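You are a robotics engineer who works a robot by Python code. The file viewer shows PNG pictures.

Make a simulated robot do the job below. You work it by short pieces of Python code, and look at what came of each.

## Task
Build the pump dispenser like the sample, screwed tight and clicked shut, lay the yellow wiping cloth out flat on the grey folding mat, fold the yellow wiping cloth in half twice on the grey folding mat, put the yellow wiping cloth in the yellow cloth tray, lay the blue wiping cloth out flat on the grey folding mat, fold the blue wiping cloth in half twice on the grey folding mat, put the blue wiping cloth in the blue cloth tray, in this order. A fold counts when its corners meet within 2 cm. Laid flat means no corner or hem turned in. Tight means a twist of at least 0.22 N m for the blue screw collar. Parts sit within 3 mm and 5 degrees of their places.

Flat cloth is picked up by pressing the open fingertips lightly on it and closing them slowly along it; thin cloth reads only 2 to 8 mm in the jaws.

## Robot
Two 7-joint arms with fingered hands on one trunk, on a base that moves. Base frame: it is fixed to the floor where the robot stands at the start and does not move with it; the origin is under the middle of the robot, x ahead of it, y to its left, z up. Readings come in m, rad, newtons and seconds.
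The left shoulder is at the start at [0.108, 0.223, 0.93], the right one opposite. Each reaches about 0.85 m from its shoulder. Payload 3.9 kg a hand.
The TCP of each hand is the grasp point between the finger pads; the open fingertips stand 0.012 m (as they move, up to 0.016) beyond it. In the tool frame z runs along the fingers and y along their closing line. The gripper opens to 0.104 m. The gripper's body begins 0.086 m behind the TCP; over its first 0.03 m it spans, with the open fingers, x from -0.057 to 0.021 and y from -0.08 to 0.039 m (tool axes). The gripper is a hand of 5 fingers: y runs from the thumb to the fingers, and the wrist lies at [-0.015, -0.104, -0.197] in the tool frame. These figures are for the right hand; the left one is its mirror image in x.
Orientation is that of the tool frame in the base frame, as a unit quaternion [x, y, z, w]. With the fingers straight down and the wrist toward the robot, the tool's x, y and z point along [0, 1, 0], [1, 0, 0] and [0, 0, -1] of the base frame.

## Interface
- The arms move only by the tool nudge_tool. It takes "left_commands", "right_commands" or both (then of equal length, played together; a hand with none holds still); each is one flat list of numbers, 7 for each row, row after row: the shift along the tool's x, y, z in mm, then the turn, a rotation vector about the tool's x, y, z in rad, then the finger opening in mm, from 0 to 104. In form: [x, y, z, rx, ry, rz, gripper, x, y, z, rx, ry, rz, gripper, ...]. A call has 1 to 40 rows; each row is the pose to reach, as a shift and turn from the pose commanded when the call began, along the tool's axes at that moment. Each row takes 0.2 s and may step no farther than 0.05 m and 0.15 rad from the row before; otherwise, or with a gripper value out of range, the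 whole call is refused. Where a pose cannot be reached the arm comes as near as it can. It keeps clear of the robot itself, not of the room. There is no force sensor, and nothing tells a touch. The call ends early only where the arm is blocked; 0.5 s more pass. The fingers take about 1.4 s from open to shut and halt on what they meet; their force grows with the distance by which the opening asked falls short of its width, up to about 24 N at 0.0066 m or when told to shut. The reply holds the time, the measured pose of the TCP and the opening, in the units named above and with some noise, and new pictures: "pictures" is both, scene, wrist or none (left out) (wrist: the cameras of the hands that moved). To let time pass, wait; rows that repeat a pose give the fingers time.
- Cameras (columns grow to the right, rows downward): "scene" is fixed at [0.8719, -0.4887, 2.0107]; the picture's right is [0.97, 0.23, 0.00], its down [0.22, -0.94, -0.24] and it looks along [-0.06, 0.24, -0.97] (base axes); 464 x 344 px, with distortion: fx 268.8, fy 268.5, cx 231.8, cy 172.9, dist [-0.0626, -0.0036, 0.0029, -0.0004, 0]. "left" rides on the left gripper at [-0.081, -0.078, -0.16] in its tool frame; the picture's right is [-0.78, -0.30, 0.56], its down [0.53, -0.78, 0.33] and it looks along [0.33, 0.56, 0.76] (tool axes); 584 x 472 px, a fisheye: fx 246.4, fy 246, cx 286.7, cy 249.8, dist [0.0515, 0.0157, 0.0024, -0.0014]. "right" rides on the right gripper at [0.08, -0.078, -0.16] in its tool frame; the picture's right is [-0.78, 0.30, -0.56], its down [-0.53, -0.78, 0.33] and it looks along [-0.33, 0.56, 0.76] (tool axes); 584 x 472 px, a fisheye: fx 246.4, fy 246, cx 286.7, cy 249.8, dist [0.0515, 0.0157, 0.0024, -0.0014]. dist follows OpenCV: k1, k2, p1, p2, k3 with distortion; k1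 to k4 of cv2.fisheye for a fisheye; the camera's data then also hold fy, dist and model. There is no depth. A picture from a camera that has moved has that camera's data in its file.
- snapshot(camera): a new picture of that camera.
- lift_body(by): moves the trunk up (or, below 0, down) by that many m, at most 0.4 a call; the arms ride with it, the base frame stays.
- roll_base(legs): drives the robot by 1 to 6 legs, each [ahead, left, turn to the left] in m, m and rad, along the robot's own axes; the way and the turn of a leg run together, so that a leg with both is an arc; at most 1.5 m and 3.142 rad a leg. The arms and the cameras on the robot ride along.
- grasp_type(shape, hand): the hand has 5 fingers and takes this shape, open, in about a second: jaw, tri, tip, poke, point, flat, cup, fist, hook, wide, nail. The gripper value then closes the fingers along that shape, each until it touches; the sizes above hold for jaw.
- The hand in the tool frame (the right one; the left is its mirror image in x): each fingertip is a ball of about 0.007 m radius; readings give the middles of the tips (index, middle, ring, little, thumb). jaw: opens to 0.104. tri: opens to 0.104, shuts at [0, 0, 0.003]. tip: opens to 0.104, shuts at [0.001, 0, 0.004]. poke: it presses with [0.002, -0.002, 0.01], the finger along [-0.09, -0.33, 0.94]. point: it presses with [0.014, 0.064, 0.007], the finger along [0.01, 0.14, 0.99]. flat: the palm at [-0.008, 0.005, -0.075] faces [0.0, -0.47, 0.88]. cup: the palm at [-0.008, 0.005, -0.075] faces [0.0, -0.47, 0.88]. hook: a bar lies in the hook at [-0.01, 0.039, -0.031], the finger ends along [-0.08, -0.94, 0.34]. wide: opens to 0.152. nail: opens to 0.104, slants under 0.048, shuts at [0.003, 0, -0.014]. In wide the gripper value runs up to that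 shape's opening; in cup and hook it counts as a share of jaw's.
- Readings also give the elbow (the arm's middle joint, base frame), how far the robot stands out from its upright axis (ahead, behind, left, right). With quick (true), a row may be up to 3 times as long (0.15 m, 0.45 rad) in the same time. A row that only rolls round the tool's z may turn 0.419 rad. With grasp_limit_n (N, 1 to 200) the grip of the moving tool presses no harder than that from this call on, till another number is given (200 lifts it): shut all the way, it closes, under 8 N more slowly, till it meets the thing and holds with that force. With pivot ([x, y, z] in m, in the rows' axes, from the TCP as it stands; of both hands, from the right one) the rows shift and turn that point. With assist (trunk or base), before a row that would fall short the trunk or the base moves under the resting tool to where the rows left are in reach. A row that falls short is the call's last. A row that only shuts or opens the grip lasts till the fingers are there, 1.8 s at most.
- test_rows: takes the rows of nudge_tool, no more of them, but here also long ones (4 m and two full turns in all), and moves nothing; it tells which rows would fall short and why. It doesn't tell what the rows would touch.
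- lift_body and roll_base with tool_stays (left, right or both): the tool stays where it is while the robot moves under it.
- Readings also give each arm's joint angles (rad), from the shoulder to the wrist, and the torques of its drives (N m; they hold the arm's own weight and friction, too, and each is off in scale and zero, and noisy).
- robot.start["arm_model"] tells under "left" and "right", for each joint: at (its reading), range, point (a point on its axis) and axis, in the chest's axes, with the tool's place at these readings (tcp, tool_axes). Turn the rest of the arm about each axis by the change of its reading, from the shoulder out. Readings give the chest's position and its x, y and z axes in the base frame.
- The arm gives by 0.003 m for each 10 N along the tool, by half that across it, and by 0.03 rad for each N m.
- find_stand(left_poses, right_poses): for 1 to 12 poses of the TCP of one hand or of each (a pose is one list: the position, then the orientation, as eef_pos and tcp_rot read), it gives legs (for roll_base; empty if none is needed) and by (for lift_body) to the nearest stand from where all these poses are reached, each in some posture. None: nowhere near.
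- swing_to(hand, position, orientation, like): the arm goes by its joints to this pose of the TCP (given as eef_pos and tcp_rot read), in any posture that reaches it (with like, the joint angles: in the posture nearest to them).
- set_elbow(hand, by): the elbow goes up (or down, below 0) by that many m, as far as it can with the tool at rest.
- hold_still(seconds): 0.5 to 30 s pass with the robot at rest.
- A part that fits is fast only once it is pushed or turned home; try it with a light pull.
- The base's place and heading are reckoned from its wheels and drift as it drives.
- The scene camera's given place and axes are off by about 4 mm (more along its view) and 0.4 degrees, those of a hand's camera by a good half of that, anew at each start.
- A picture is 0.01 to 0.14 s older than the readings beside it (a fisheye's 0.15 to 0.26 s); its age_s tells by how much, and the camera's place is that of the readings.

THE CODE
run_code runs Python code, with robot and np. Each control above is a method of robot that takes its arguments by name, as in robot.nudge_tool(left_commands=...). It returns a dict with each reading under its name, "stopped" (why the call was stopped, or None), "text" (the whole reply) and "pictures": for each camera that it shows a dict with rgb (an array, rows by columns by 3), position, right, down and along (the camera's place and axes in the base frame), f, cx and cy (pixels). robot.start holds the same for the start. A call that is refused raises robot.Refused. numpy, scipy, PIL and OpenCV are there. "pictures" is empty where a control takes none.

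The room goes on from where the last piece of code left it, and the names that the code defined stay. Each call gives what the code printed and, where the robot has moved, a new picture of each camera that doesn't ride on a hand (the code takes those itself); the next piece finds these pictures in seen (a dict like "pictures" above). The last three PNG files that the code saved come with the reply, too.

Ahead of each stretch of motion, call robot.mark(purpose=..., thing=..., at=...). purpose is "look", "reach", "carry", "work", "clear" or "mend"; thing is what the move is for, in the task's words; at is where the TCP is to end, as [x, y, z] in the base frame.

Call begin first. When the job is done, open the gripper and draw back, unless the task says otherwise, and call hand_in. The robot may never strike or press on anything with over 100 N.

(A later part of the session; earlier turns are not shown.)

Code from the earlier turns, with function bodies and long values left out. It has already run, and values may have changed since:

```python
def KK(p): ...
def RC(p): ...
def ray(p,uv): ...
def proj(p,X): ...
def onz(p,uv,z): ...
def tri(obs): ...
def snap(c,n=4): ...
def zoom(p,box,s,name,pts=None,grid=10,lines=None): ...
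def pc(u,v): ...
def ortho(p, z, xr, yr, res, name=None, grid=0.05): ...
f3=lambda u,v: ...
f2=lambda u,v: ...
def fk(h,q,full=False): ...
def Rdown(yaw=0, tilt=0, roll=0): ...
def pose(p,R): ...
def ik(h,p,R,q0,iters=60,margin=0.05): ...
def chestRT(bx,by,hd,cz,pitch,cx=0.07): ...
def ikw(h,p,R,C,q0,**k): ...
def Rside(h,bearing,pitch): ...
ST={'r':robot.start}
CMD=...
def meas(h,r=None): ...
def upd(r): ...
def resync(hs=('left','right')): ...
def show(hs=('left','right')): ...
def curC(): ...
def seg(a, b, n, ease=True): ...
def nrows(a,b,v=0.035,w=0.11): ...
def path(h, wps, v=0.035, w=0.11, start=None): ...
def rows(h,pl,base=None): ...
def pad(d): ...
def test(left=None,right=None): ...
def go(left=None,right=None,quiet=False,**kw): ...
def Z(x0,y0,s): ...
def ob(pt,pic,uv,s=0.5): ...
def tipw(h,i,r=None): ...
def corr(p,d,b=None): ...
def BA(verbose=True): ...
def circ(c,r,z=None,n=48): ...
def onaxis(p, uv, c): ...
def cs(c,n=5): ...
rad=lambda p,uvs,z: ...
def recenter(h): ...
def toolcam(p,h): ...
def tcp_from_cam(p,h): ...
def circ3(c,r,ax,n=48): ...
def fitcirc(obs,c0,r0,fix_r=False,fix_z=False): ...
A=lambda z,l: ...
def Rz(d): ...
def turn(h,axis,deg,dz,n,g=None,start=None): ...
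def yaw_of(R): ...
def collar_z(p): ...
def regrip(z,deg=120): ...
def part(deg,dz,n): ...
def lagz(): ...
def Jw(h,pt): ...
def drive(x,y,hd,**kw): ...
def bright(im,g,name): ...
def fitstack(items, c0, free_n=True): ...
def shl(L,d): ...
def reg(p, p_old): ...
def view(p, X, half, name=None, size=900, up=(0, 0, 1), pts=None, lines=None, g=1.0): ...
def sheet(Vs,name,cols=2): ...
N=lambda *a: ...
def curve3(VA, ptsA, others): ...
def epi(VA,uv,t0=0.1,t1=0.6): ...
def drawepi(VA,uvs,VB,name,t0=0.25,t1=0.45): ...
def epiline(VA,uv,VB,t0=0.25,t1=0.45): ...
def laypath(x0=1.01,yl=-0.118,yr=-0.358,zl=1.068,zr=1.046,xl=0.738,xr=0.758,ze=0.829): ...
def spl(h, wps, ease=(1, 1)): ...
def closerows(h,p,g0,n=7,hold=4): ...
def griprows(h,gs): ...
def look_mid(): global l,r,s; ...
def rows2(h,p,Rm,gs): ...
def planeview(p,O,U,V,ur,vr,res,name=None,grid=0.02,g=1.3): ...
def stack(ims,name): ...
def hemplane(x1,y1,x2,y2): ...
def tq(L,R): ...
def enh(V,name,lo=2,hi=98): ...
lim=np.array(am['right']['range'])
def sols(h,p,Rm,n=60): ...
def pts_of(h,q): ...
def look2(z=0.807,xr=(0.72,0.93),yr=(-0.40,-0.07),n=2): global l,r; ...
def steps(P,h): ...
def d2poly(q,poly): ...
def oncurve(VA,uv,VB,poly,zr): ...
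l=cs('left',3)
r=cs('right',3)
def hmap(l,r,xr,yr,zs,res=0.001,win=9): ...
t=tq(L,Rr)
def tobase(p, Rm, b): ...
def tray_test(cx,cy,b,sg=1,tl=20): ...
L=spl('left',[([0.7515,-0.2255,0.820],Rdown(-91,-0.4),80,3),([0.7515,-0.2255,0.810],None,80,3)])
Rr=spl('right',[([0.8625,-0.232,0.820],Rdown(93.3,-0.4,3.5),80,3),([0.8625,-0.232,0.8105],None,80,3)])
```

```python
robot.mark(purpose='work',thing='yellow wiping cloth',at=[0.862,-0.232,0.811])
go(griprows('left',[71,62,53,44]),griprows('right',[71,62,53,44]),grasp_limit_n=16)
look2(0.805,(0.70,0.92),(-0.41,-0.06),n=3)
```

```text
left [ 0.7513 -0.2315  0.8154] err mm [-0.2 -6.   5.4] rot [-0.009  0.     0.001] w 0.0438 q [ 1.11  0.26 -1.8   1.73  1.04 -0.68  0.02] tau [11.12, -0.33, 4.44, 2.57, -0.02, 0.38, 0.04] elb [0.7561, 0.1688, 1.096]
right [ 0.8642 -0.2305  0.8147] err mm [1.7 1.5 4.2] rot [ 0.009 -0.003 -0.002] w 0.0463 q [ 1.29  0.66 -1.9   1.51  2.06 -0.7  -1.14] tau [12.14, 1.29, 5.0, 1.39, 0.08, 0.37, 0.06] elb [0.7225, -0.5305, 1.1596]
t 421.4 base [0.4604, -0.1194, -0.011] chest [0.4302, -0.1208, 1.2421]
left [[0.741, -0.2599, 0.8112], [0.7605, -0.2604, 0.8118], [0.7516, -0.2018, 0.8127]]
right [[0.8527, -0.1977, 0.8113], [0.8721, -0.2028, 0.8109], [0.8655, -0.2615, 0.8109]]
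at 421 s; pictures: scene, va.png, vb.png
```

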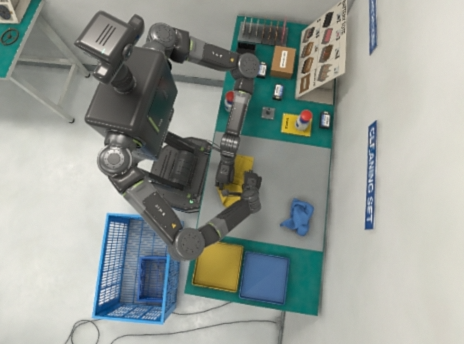

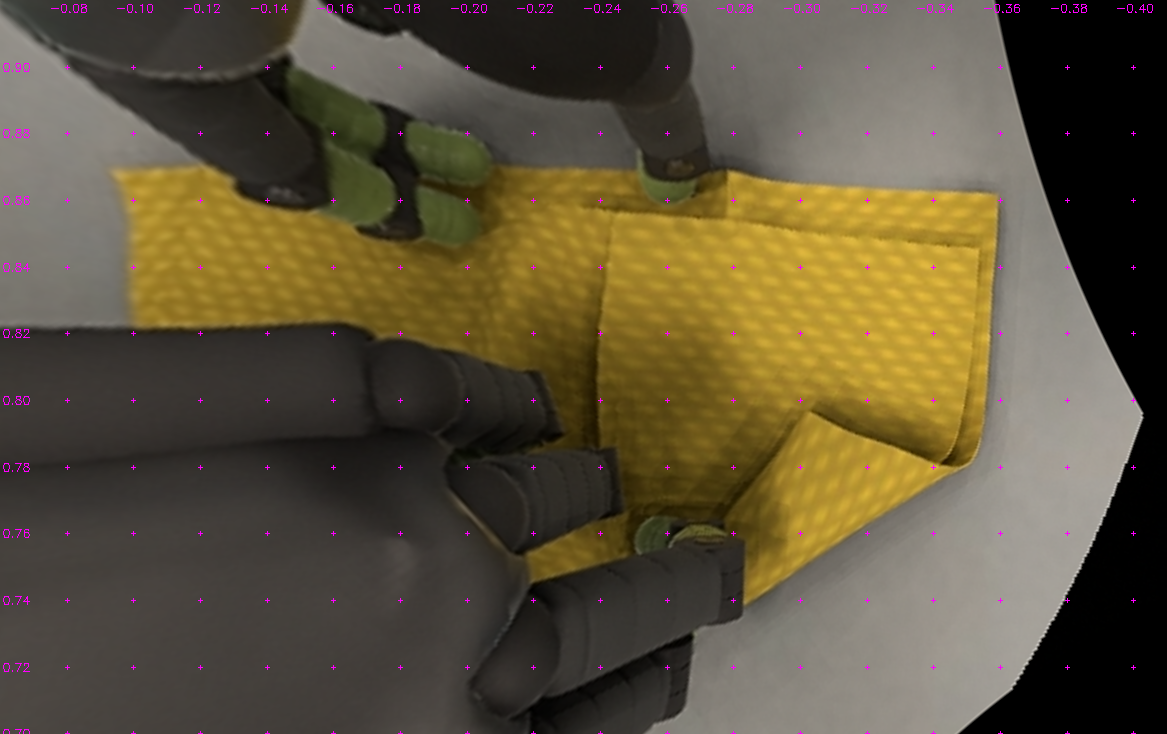

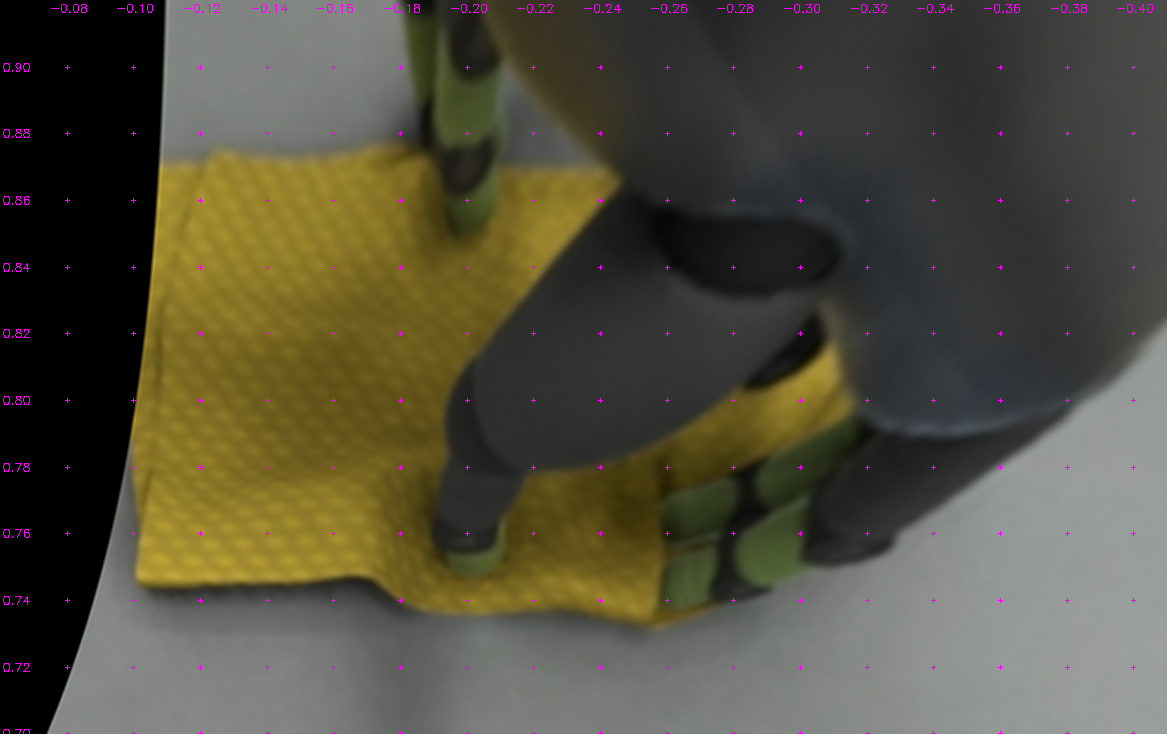

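```python
V1=view(r,[0.86,-0.24,0.81],0.07,size=750,g=1.15);V2=view(r,[0.79,-0.30,0.81],0.08,size=750,g=1.15)
V3=view(l,[0.75,-0.22,0.81],0.07,size=750,g=1.7);V4=view(l,[0.85,-0.18,0.81],0.08,size=750,g=1.7)
sheet([V1,V2,V3,V4],'va.png')
s=cs('scene',4);ortho(s,0.805,(0.68,0.96),(-0.43,-0.04),0.0005,'vc.png',grid=0.02)
```

```text
at 421 s; pictures: va.png, vc.png
```

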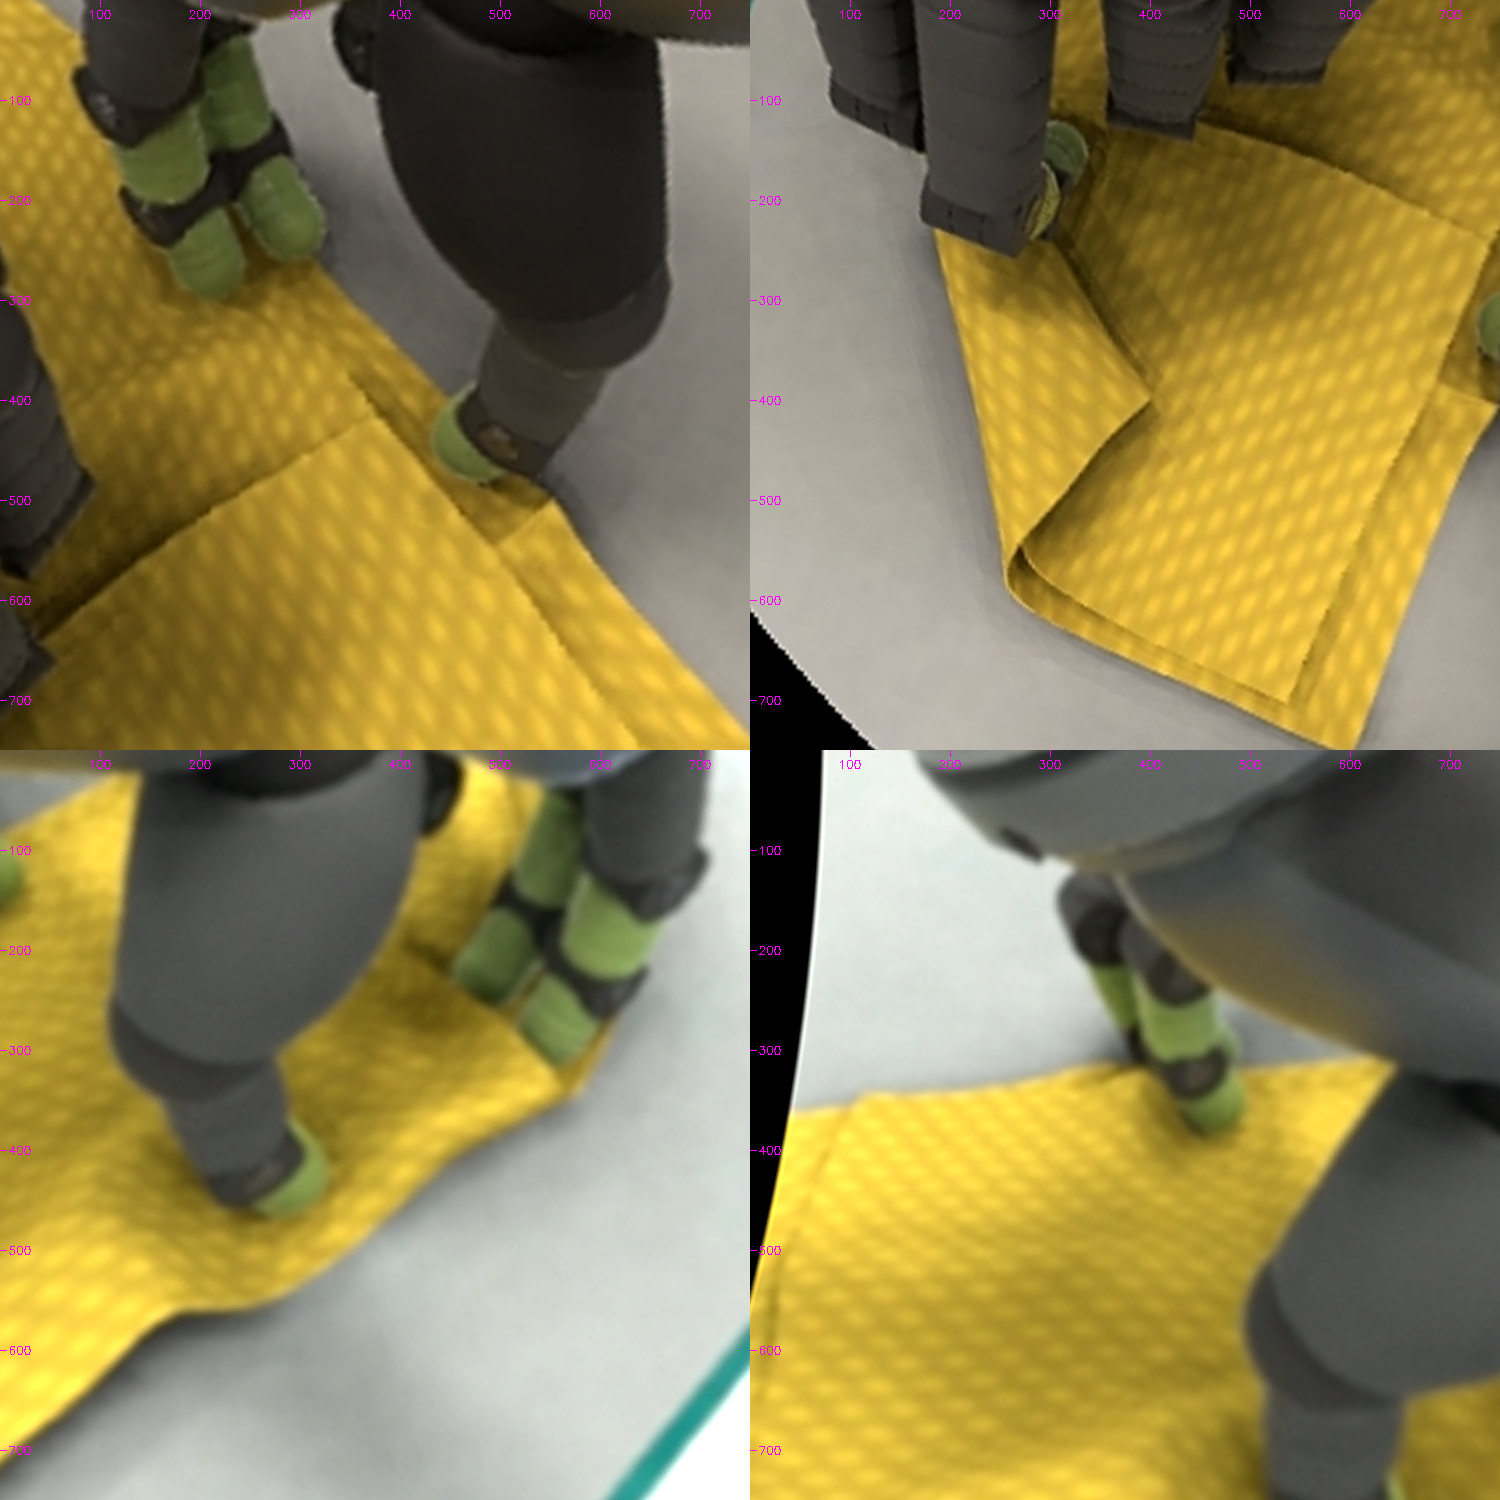

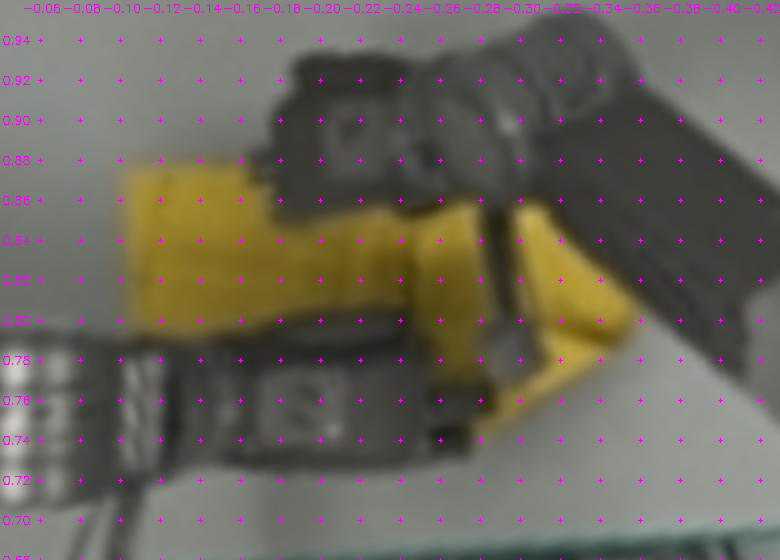

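```python
robot.mark(purpose='mend',thing='yellow wiping cloth',at=[0.862,-0.232,0.811])
pL=np.array(CMD['left'][0]);pR=np.array(CMD['right'][0])
L=[[pL+[0,0.0002*i,0.0002*i],CMD['left'][1],44+6*i] for i in range(1,7)]
Rr=[[pR+[-0.0004*i,0.0003*i,0.0002*i],CMD['right'][1],44+6*i] for i in range(1,7)]
go(L,Rr,grasp_limit_n=16)
look2(0.805,(0.70,0.92),(-0.41,-0.06),n=3)
```

```text
left [ 0.7512 -0.2305  0.8156] err mm [-0.3 -6.2  4.4] rot [-0.007 -0.002  0.001] w 0.0783 q [ 1.11  0.26 -1.8   1.74  1.04 -0.68  0.02] tau [11.62, -0.25, 4.97, 3.17, 0.12, 0.15, 0.04] elb [0.758, 0.1682, 1.0959]
right [ 0.863  -0.2312  0.815 ] err mm [ 2.9 -1.   3.3] rot [ 0.009 -0.003 -0.006] w 0.0804 q [ 1.29  0.67 -1.9   1.52  2.05 -0.69 -1.14] tau [12.15, -0.38, 5.25, 2.2, 0.42, 0.28, 0.14] elb [0.7237, -0.5335, 1.159]
t 424.4 base [0.4604, -0.1194, -0.011] chest [0.4313, -0.1216, 1.2431]
left [[0.7406, -0.2743, 0.8109], [0.7593, -0.2793, 0.8115], [0.7518, -0.1916, 0.8115]]
right [[0.8504, -0.1847, 0.8111], [0.8683, -0.1823, 0.8102], [0.8658, -0.2794, 0.8122]]
at 425 s; pictures: scene, va.png, vb.png
```

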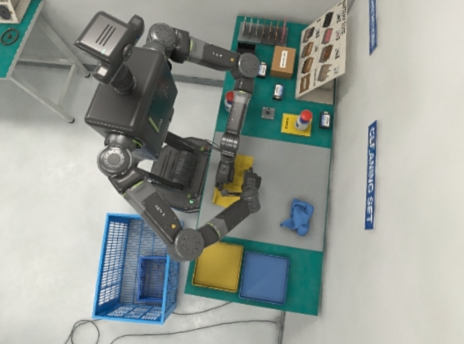

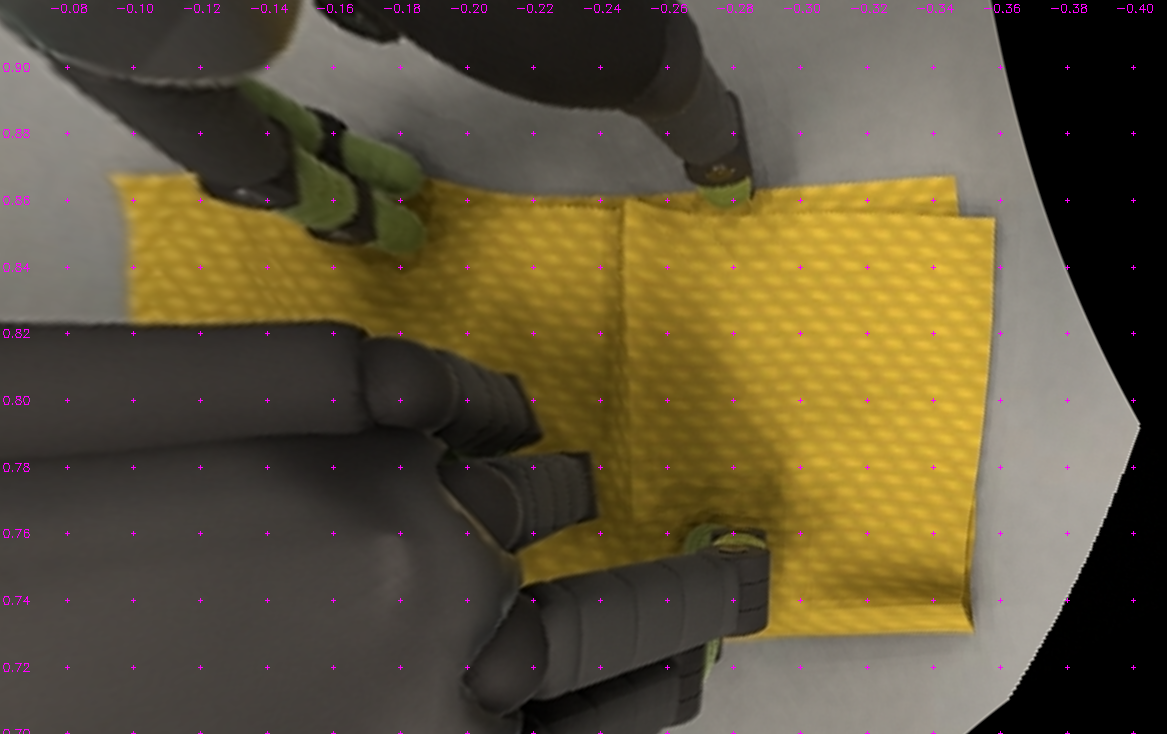

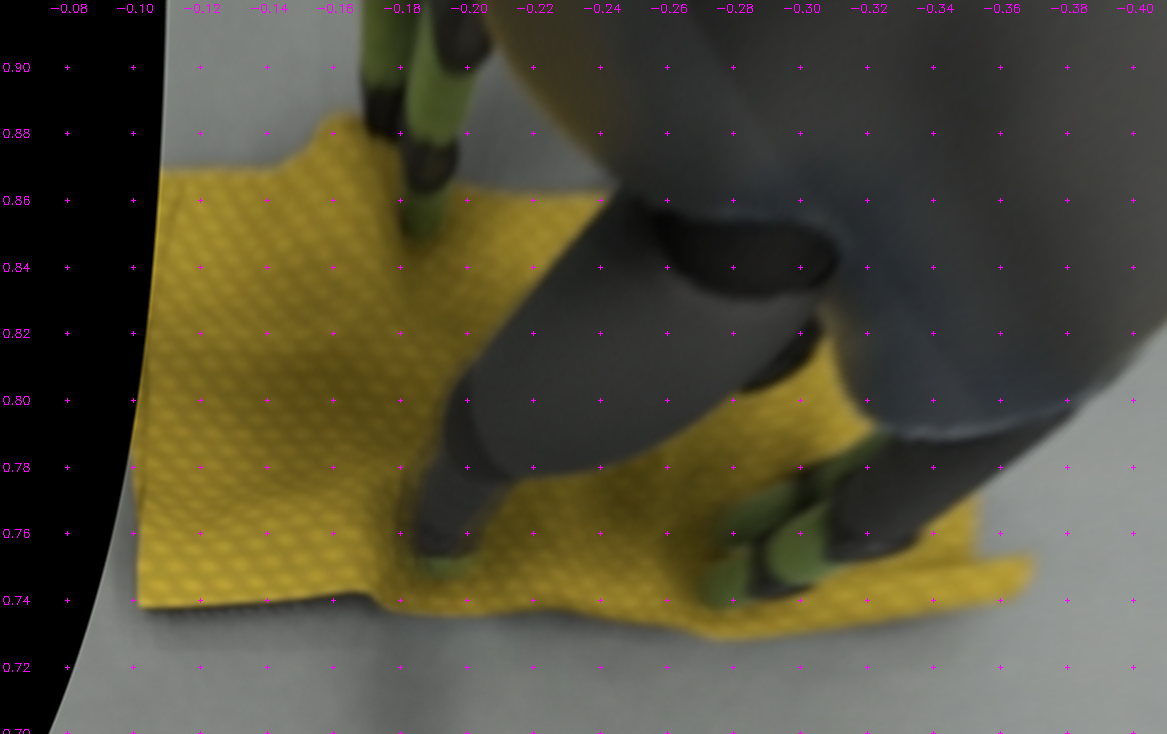

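```python
robot.mark(purpose='mend',thing='yellow wiping cloth',at=[0.768,-0.212,0.811])
L=spl('left',[([0.753,-0.225,0.832],None,84,2),([0.772,-0.222,0.838],Rdown(-90,0),98,2),([0.784,-0.222,0.822],None,98,2),([0.784,-0.222,0.8095],None,98,2),(None,None,98,1),([0.767,-0.212,0.8095],None,98,4)])
Rr=spl('right',[([0.864,-0.232,0.835],None,80,2),([0.872,-0.27,0.846],Rdown(90,3,0),60,4),([0.872,-0.297,0.842],Rdown(90,8,0),60,4)])
print(steps(L,'left'),steps(Rr,'right'));t=tq(L,Rr);print(t)
if t.startswith('every'):
    go(L,Rr)
    look2(0.805,(0.70,0.92),(-0.41,-0.06),n=3)
    s=cs('scene',4);ortho(s,0.805,(0.68,0.96),(-0.43,-0.04),0.0005,'vc.png',grid=0.02)
```

```text
(np.float64(0.011243913382169513), 0.009398869210198498) (np.float64(0.012496644104510424), 0.025892556008006037)
every row is in reach
left [ 0.7664 -0.2164  0.8135] err mm [-0.6 -4.4  4. ] rot [-0.01   0.002  0.006] w 0.0953 q [ 1.12  0.3  -1.8   1.72  1.09 -0.65 -0.03] tau [11.68, -0.53, 4.55, 3.07, 0.29, 0.11, 0.06] elb [0.755, 0.177, 1.0996]
right [ 0.8734 -0.2974  0.8436] err mm [ 1.4 -0.4  1.6] rot [ 0.    -0.     0.002] w 0.06 q [ 1.21  0.9  -1.74  1.54  2.22 -0.76 -1.42] tau [13.99, 2.99, 7.28, 1.64, 0.61, 0.16, 0.07] elb [0.6675, -0.5876, 1.1615]
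t 428.6 base [0.4604, -0.1194, -0.011] chest [0.4317, -0.1213, 1.2435]
left [[0.7572, -0.2727, 0.8102], [0.7753, -0.2735, 0.8113], [0.7657, -0.159, 0.8109]]
right [[0.864, -0.2604, 0.8451], [0.8823, -0.2597, 0.8445], [0.8739, -0.3351, 0.8359]]
at 429 s; pictures: scene, va.png, vb.png, vc.png
```

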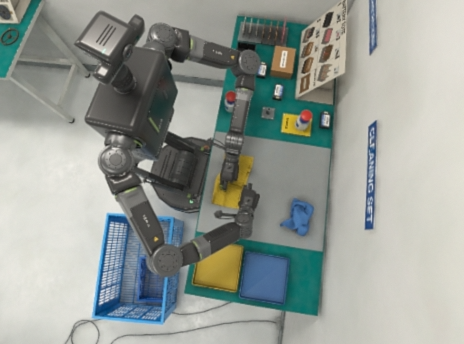

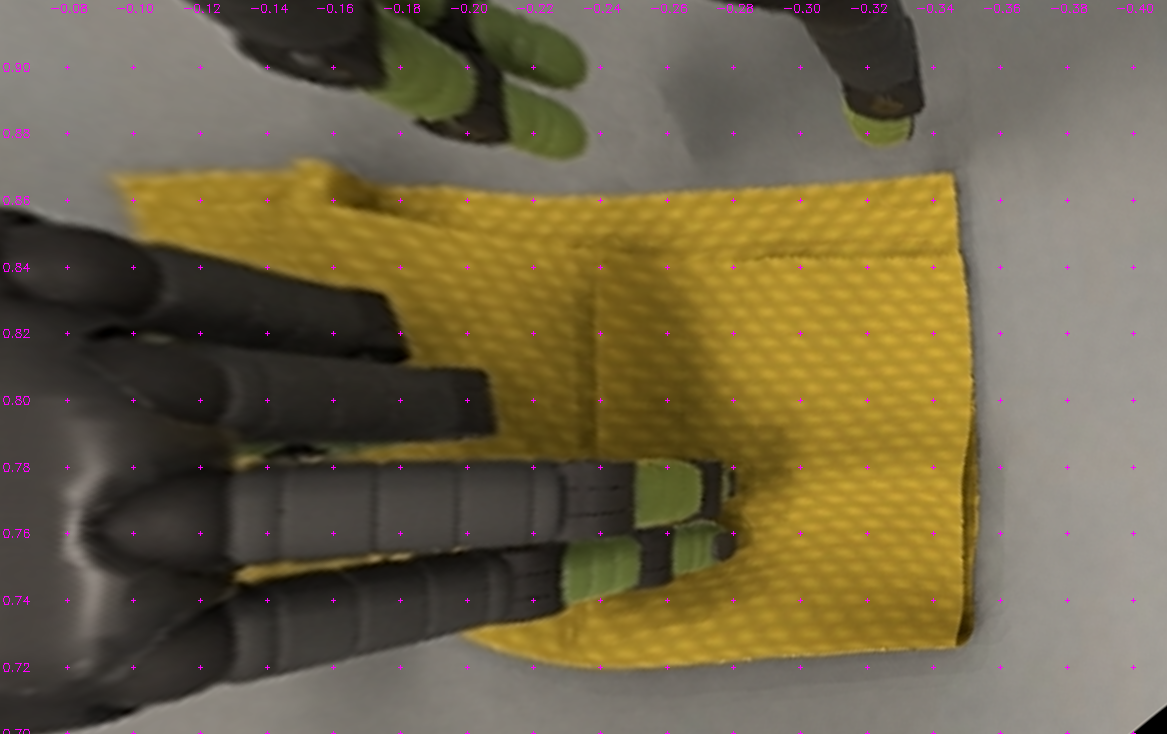

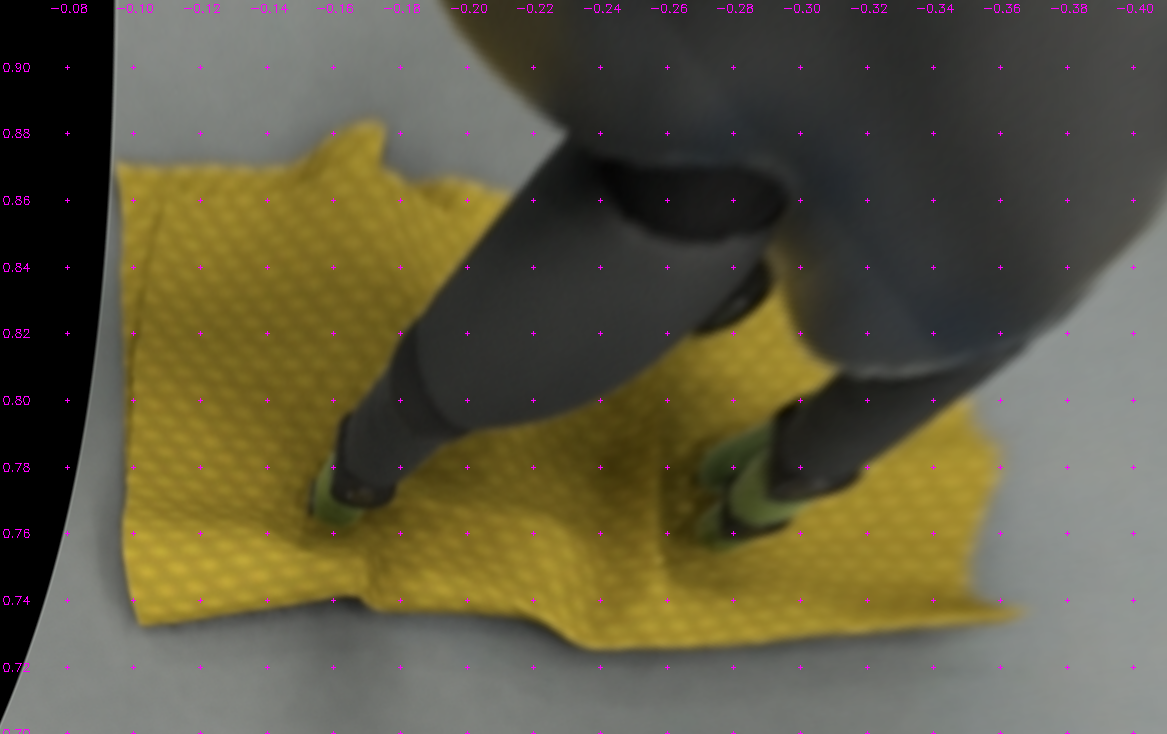

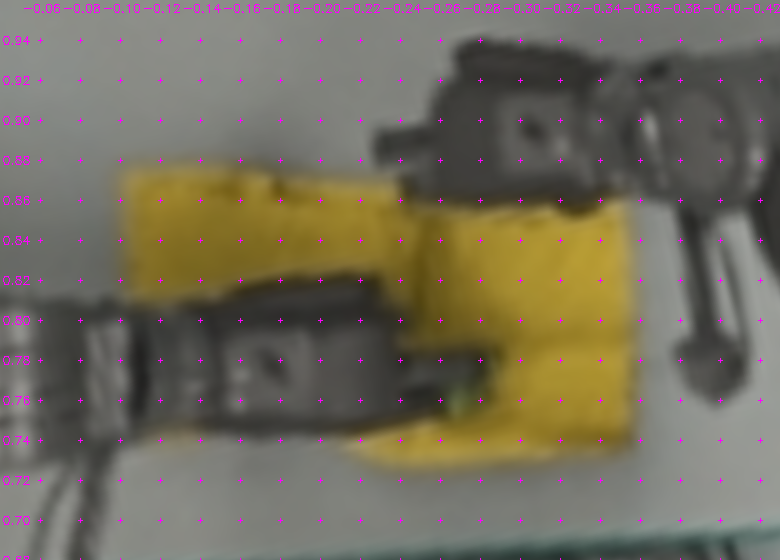

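```python
L=spl('left',[([0.768,-0.210,0.833],None,98,2),([0.80,-0.15,0.850],None,45,3),([0.842,-0.122,0.838],None,6,3),([0.843,-0.121,0.8105],None,6,3),(None,None,6,1)])
Rr=spl('right',[([0.858,-0.294,0.838],None,60,7),([0.8545,-0.293,0.8135],None,60,4),(None,None,60,1)])
c0={h:list(CMD[h]) for h in CMD}
CMD['left']=list(L[-1]);CMD['right']=list(Rr[-1])
L+=spl('left',[(None,None,6,5)])
Rr+=spl('right',[([0.8555,-0.319,0.8135],None,60,5)])
for h in c0: CMD[h]=c0[h]
print(steps(L,'left'),steps(Rr,'right'));t=tq(L,Rr);print(t)
if t.startswith('every'):
    go(L,Rr)
    look2(0.805,(0.70,0.92),(-0.41,-0.06),n=3)
    s=cs('scene',4);ortho(s,0.805,(0.68,0.96),(-0.43,-0.04),0.0005,'vc.png',grid=0.02)
```

```text
(np.float64(0.029269750005851164), 0.0) (np.float64(0.008433515071620698), 2.7620517938664187e-17)
every row is in reach
left [ 0.8427 -0.1239  0.8152] err mm [-0.3 -2.9  4.7] rot [-0.004  0.002  0.002] w 0.0069 q [ 1.18  0.49 -1.77  1.61  1.54 -0.62 -0.56] tau [13.33, 0.96, 5.28, 1.95, -0.18, 0.31, 0.11] elb [0.7491, 0.239, 1.1234]
right [ 0.8576 -0.3134  0.8194] err mm [2.1 5.6 5.9] rot [ 0.    -0.002  0.002] w 0.0599 q [ 1.14  0.93 -1.73  1.53  2.24 -0.75 -1.5 ] tau [10.19, 7.11, 2.91, -1.27, -0.95, 0.08, -0.07] elb [0.656, -0.5961, 1.1501]
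t 432.5 base [0.4604, -0.1193, -0.011] chest [0.4298, -0.1193, 1.2437]
left [[0.8333, -0.1341, 0.8117], [0.8519, -0.1345, 0.8109], [0.8426, -0.1128, 0.8123]]
right [[0.8482, -0.2764, 0.8209], [0.8665, -0.2757, 0.8203], [0.8577, -0.3475, 0.8115]]
at 434 s; pictures: scene, va.png, vb.png, vc.png
```

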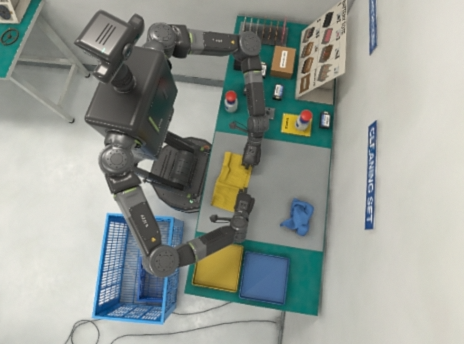

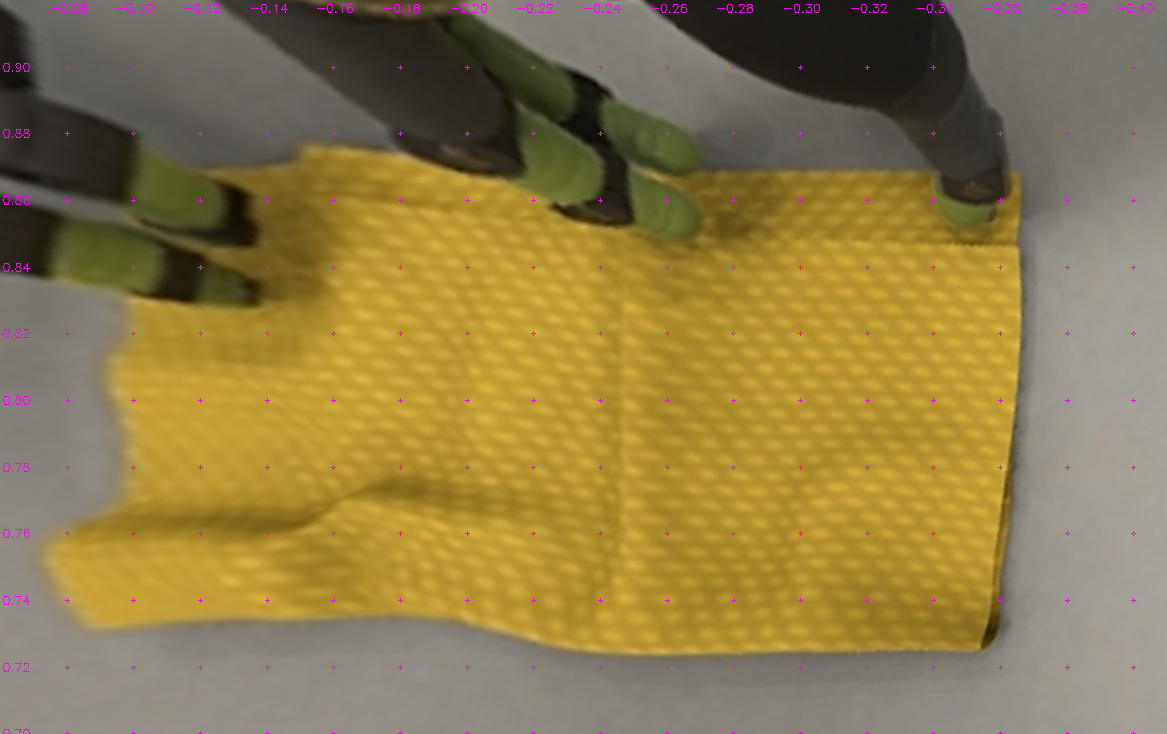

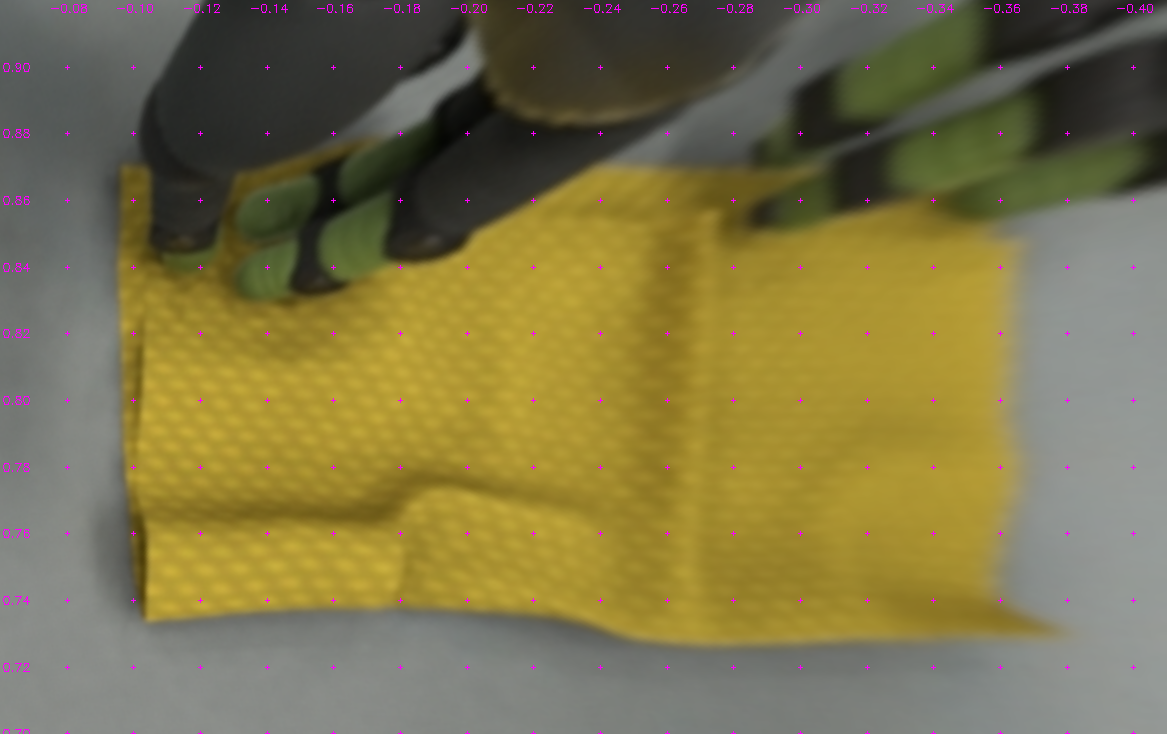

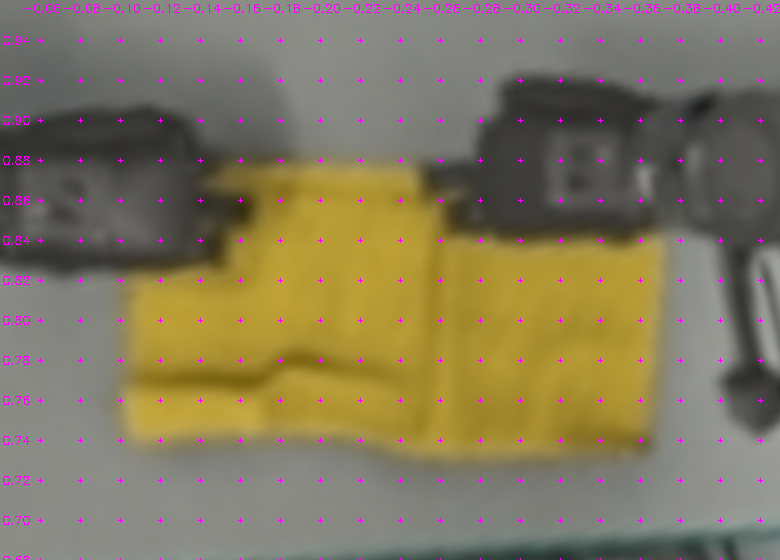

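```python
L=spl('left',[(None,None,6,2),([0.831,-0.116,0.8105],None,6,3),([0.829,-0.116,0.833],None,6,2),([0.78,-0.15,0.856],None,40,3),([0.748,-0.224,0.850],Rdown(-91,-0.2),80,5)])
Rr=spl('right',[([0.857,-0.313,0.822],None,60,1),([0.860,-0.305,0.836],None,60,2),([0.866,-0.285,0.842],Rdown(88,4),72,6),([0.867,-0.231,0.834],Rdown(85,0,-1.5),86,6)])
print(steps(L,'left'),steps(Rr,'right'));t=tq(L,Rr);print(t)
if t.startswith('every'):
    go(L,Rr)
    look2(0.805,(0.70,0.92),(-0.41,-0.06),n=3)
    s=cs('scene',4);ortho(s,0.805,(0.68,0.96),(-0.43,-0.04),0.0005,'vc.png',grid=0.02)
```

```text
(np.float64(0.026630298182509244), 0.003559785427638254) (np.float64(0.01136873219834437), 0.015270682386057301)
every row is in reach
left [ 0.7461 -0.2283  0.8525] err mm [-1.9 -4.3  2.5] rot [0.001 0.006 0.005] w 0.0791 q [ 1.19  0.28 -1.78  1.83  1.07 -0.74  0.09] tau [12.78, -0.47, 6.81, 3.58, -0.12, 0.96, 0.16] elb [0.766, 0.1701, 1.1189]
right [ 0.8669 -0.2309  0.8336] err mm [-0.1  0.1 -0.4] rot [0.001 0.004 0.001] w 0.0878 q [ 1.41  0.72 -2.01  1.68  1.89 -0.5  -0.86] tau [14.89, 1.81, 7.07, 1.66, 0.31, 0.57, 0.06] elb [0.7189, -0.5498, 1.1911]
t 437.2 base [0.4604, -0.1194, -0.011] chest [0.4319, -0.1211, 1.2405]
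left [[0.7358, -0.2737, 0.8483], [0.7546, -0.2746, 0.8483], [0.7469, -0.1816, 0.8494]]
right [[0.8623, -0.1803, 0.8303], [0.8794, -0.1819, 0.83], [0.862, -0.2814, 0.8302]]
at 437 s; pictures: scene, va.png, vb.png, vc.png
```

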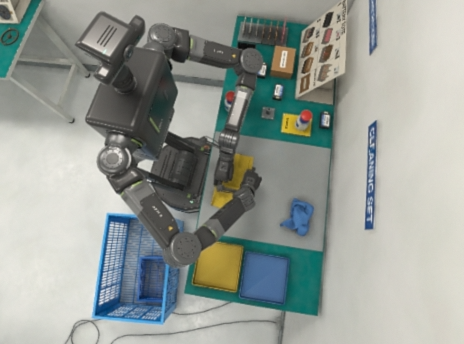

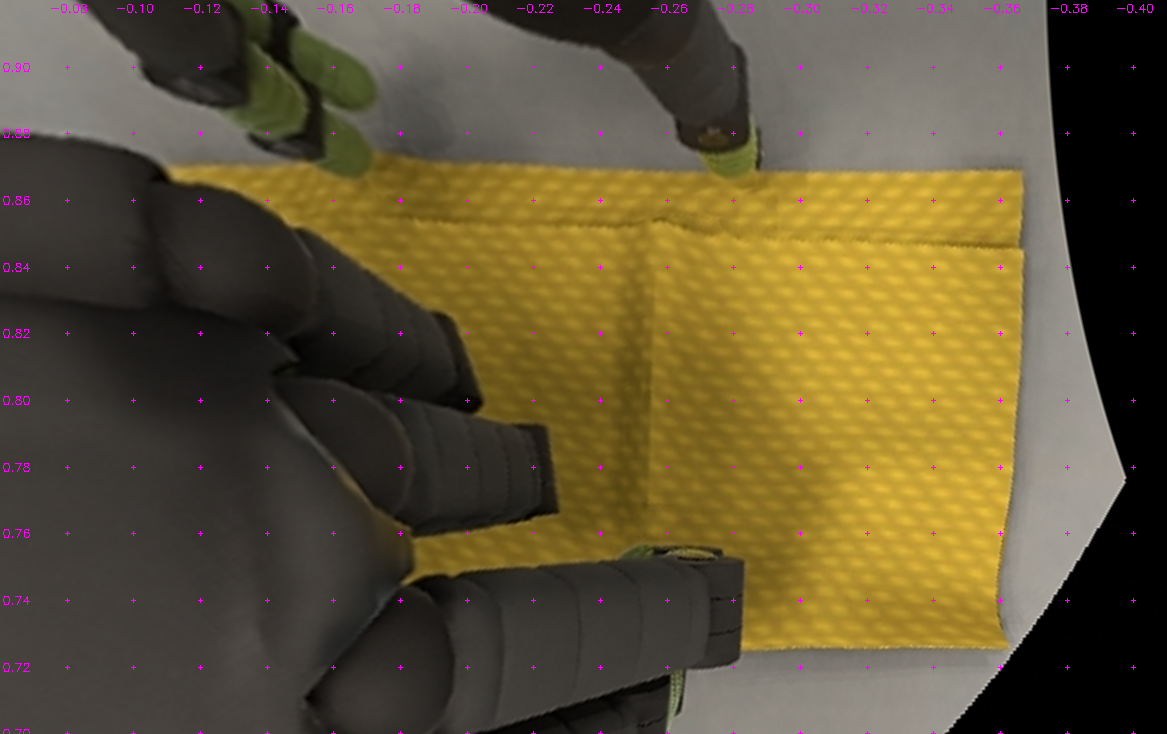

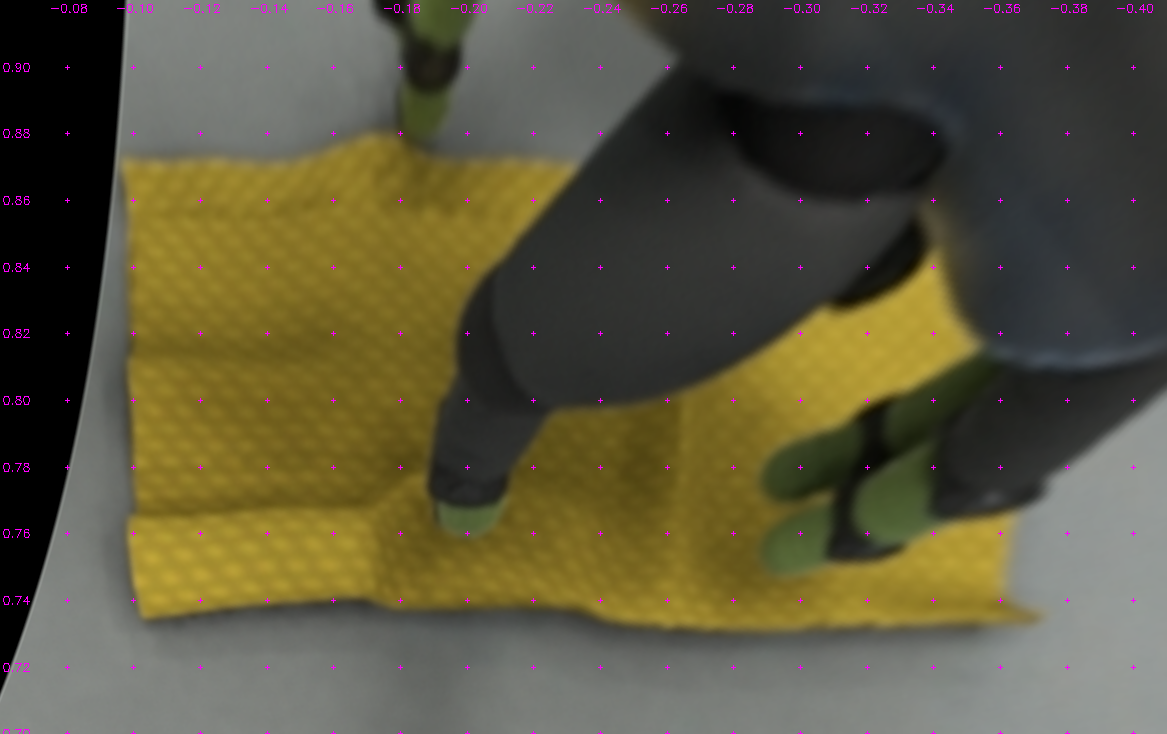

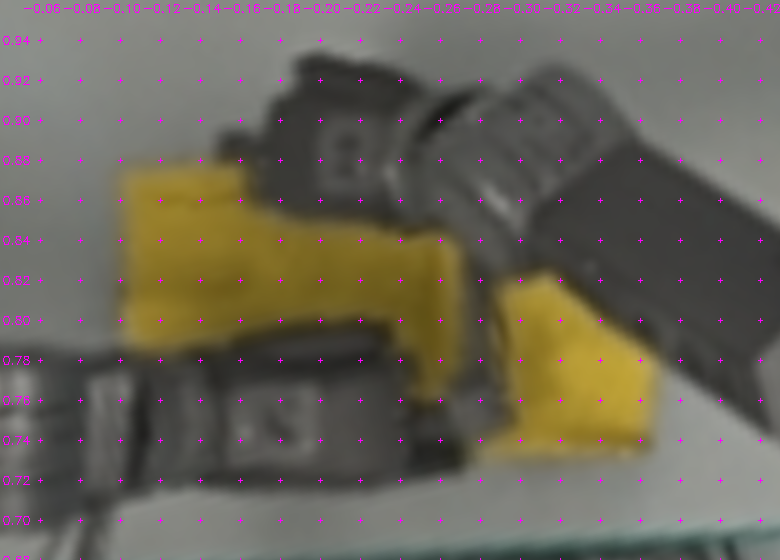

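```python
robot.mark(purpose='work',thing='yellow wiping cloth',at=[0.8655,-0.2315,0.81])
Rr=spl('right',[([0.8655,-0.2318,0.818],Rdown(83.5,0,-2),86,2),([0.8655,-0.2318,0.8098],None,86,3)])
Rr+=rows2('right',Rr[-1][0],Rr[-1][1],[77,68,59,50])
go(None,Rr,grasp_limit_n=16)
look2(0.805,(0.70,0.92),(-0.41,-0.06),n=3)
```

```text
right [ 0.8667 -0.2279  0.8151] err mm [1.2 3.9 5.3] rot [ 0.01  0.   -0.  ] w 0.0346 q [ 1.36  0.71 -2.02  1.66  1.85 -0.44 -0.84] tau [11.62, 3.91, 3.62, -0.04, -0.26, -0.45, 0.0] elb [0.7181, -0.5428, 1.1763]
t 439.9 base [0.4604, -0.1193, -0.011] chest [0.431, -0.1197, 1.2408]
left [[0.7368, -0.2745, 0.8485], [0.7556, -0.2746, 0.8477], [0.7475, -0.1793, 0.8481]]
right [[0.8609, -0.2, 0.8104], [0.8772, -0.2058, 0.8139], [0.8643, -0.2433, 0.8145]]
at 440 s; pictures: scene, va.png, vb.png
```

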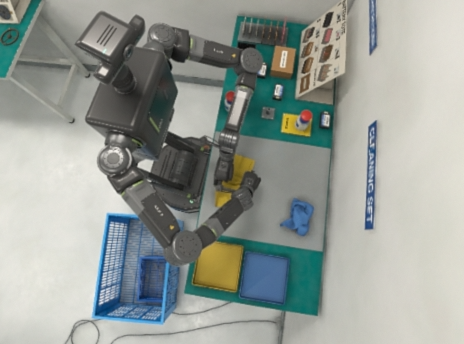

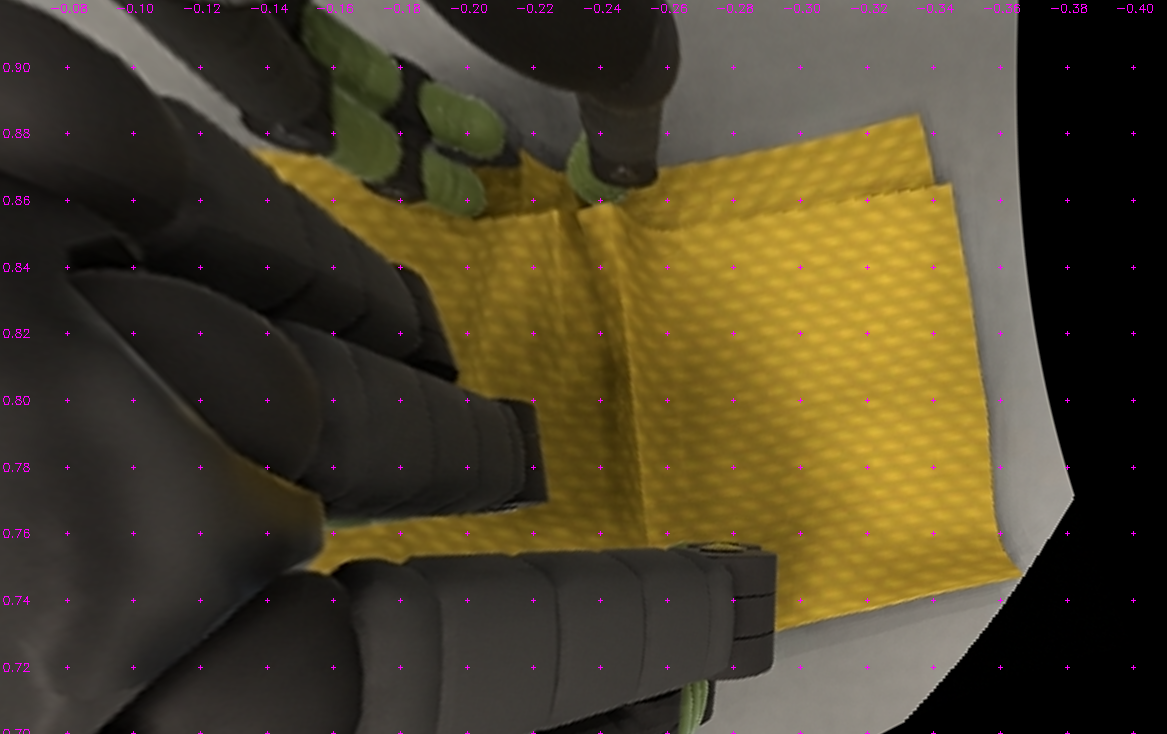

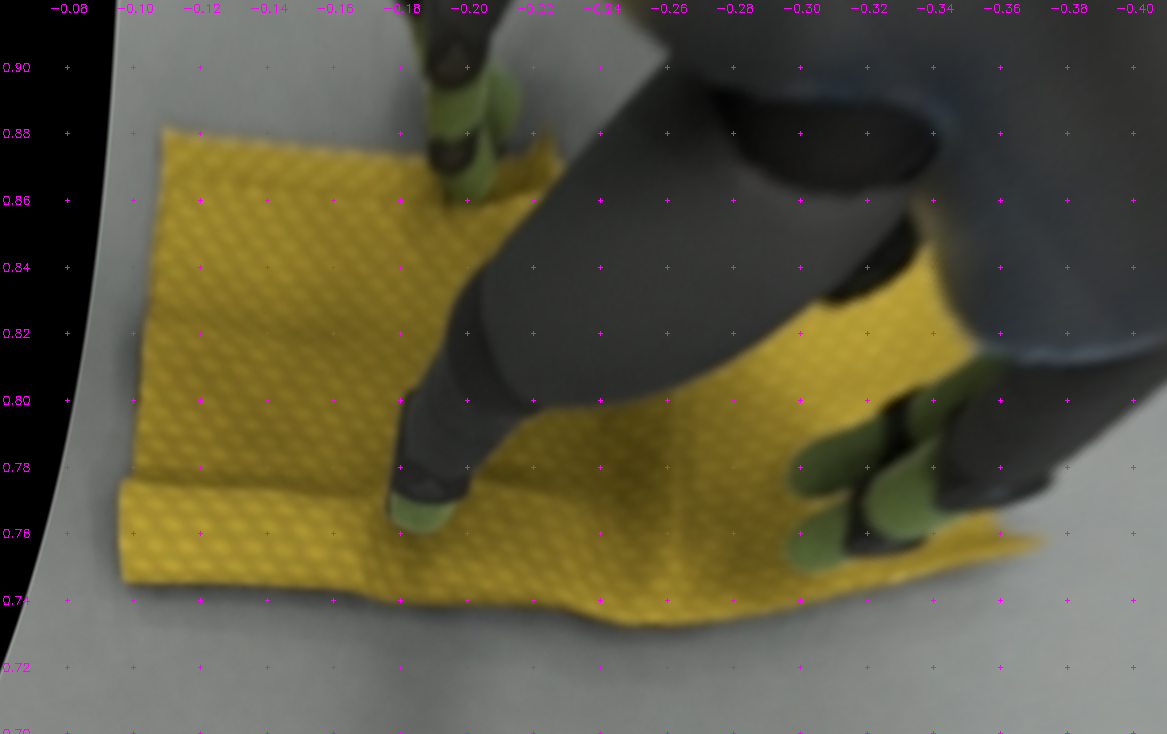

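```python
go(None,griprows('right',[40,30,20,12]),grasp_limit_n=16)
look2(0.805,(0.70,0.92),(-0.41,-0.06),n=3)
V1=view(r,[0.85,-0.23,0.82],0.07,size=750,g=1.2);V2=view(l,[0.83,-0.22,0.82],0.08,size=750,g=1.7)
sheet([V1,V2],'vc.png')
```

```text
right [ 0.8663 -0.2321  0.8142] err mm [ 0.8 -0.3  4.4] rot [-0.008  0.001 -0.003] w 0.0231 q [ 1.37  0.71 -2.03  1.66  1.84 -0.44 -0.82] tau [11.22, 0.35, 4.15, 1.11, -0.02, 0.4, 0.04] elb [0.7186, -0.5452, 1.1797]
t 441.9 base [0.4604, -0.1195, -0.013] chest [0.4314, -0.1205, 1.2415]
left [[0.7369, -0.2742, 0.8482], [0.7557, -0.2743, 0.8475], [0.7478, -0.179, 0.8479]]
right [[0.8604, -0.2037, 0.8096], [0.8771, -0.2208, 0.8107], [0.8649, -0.2504, 0.8115]]
at 443 s; pictures: scene, va.png, vb.png, vc.png
```

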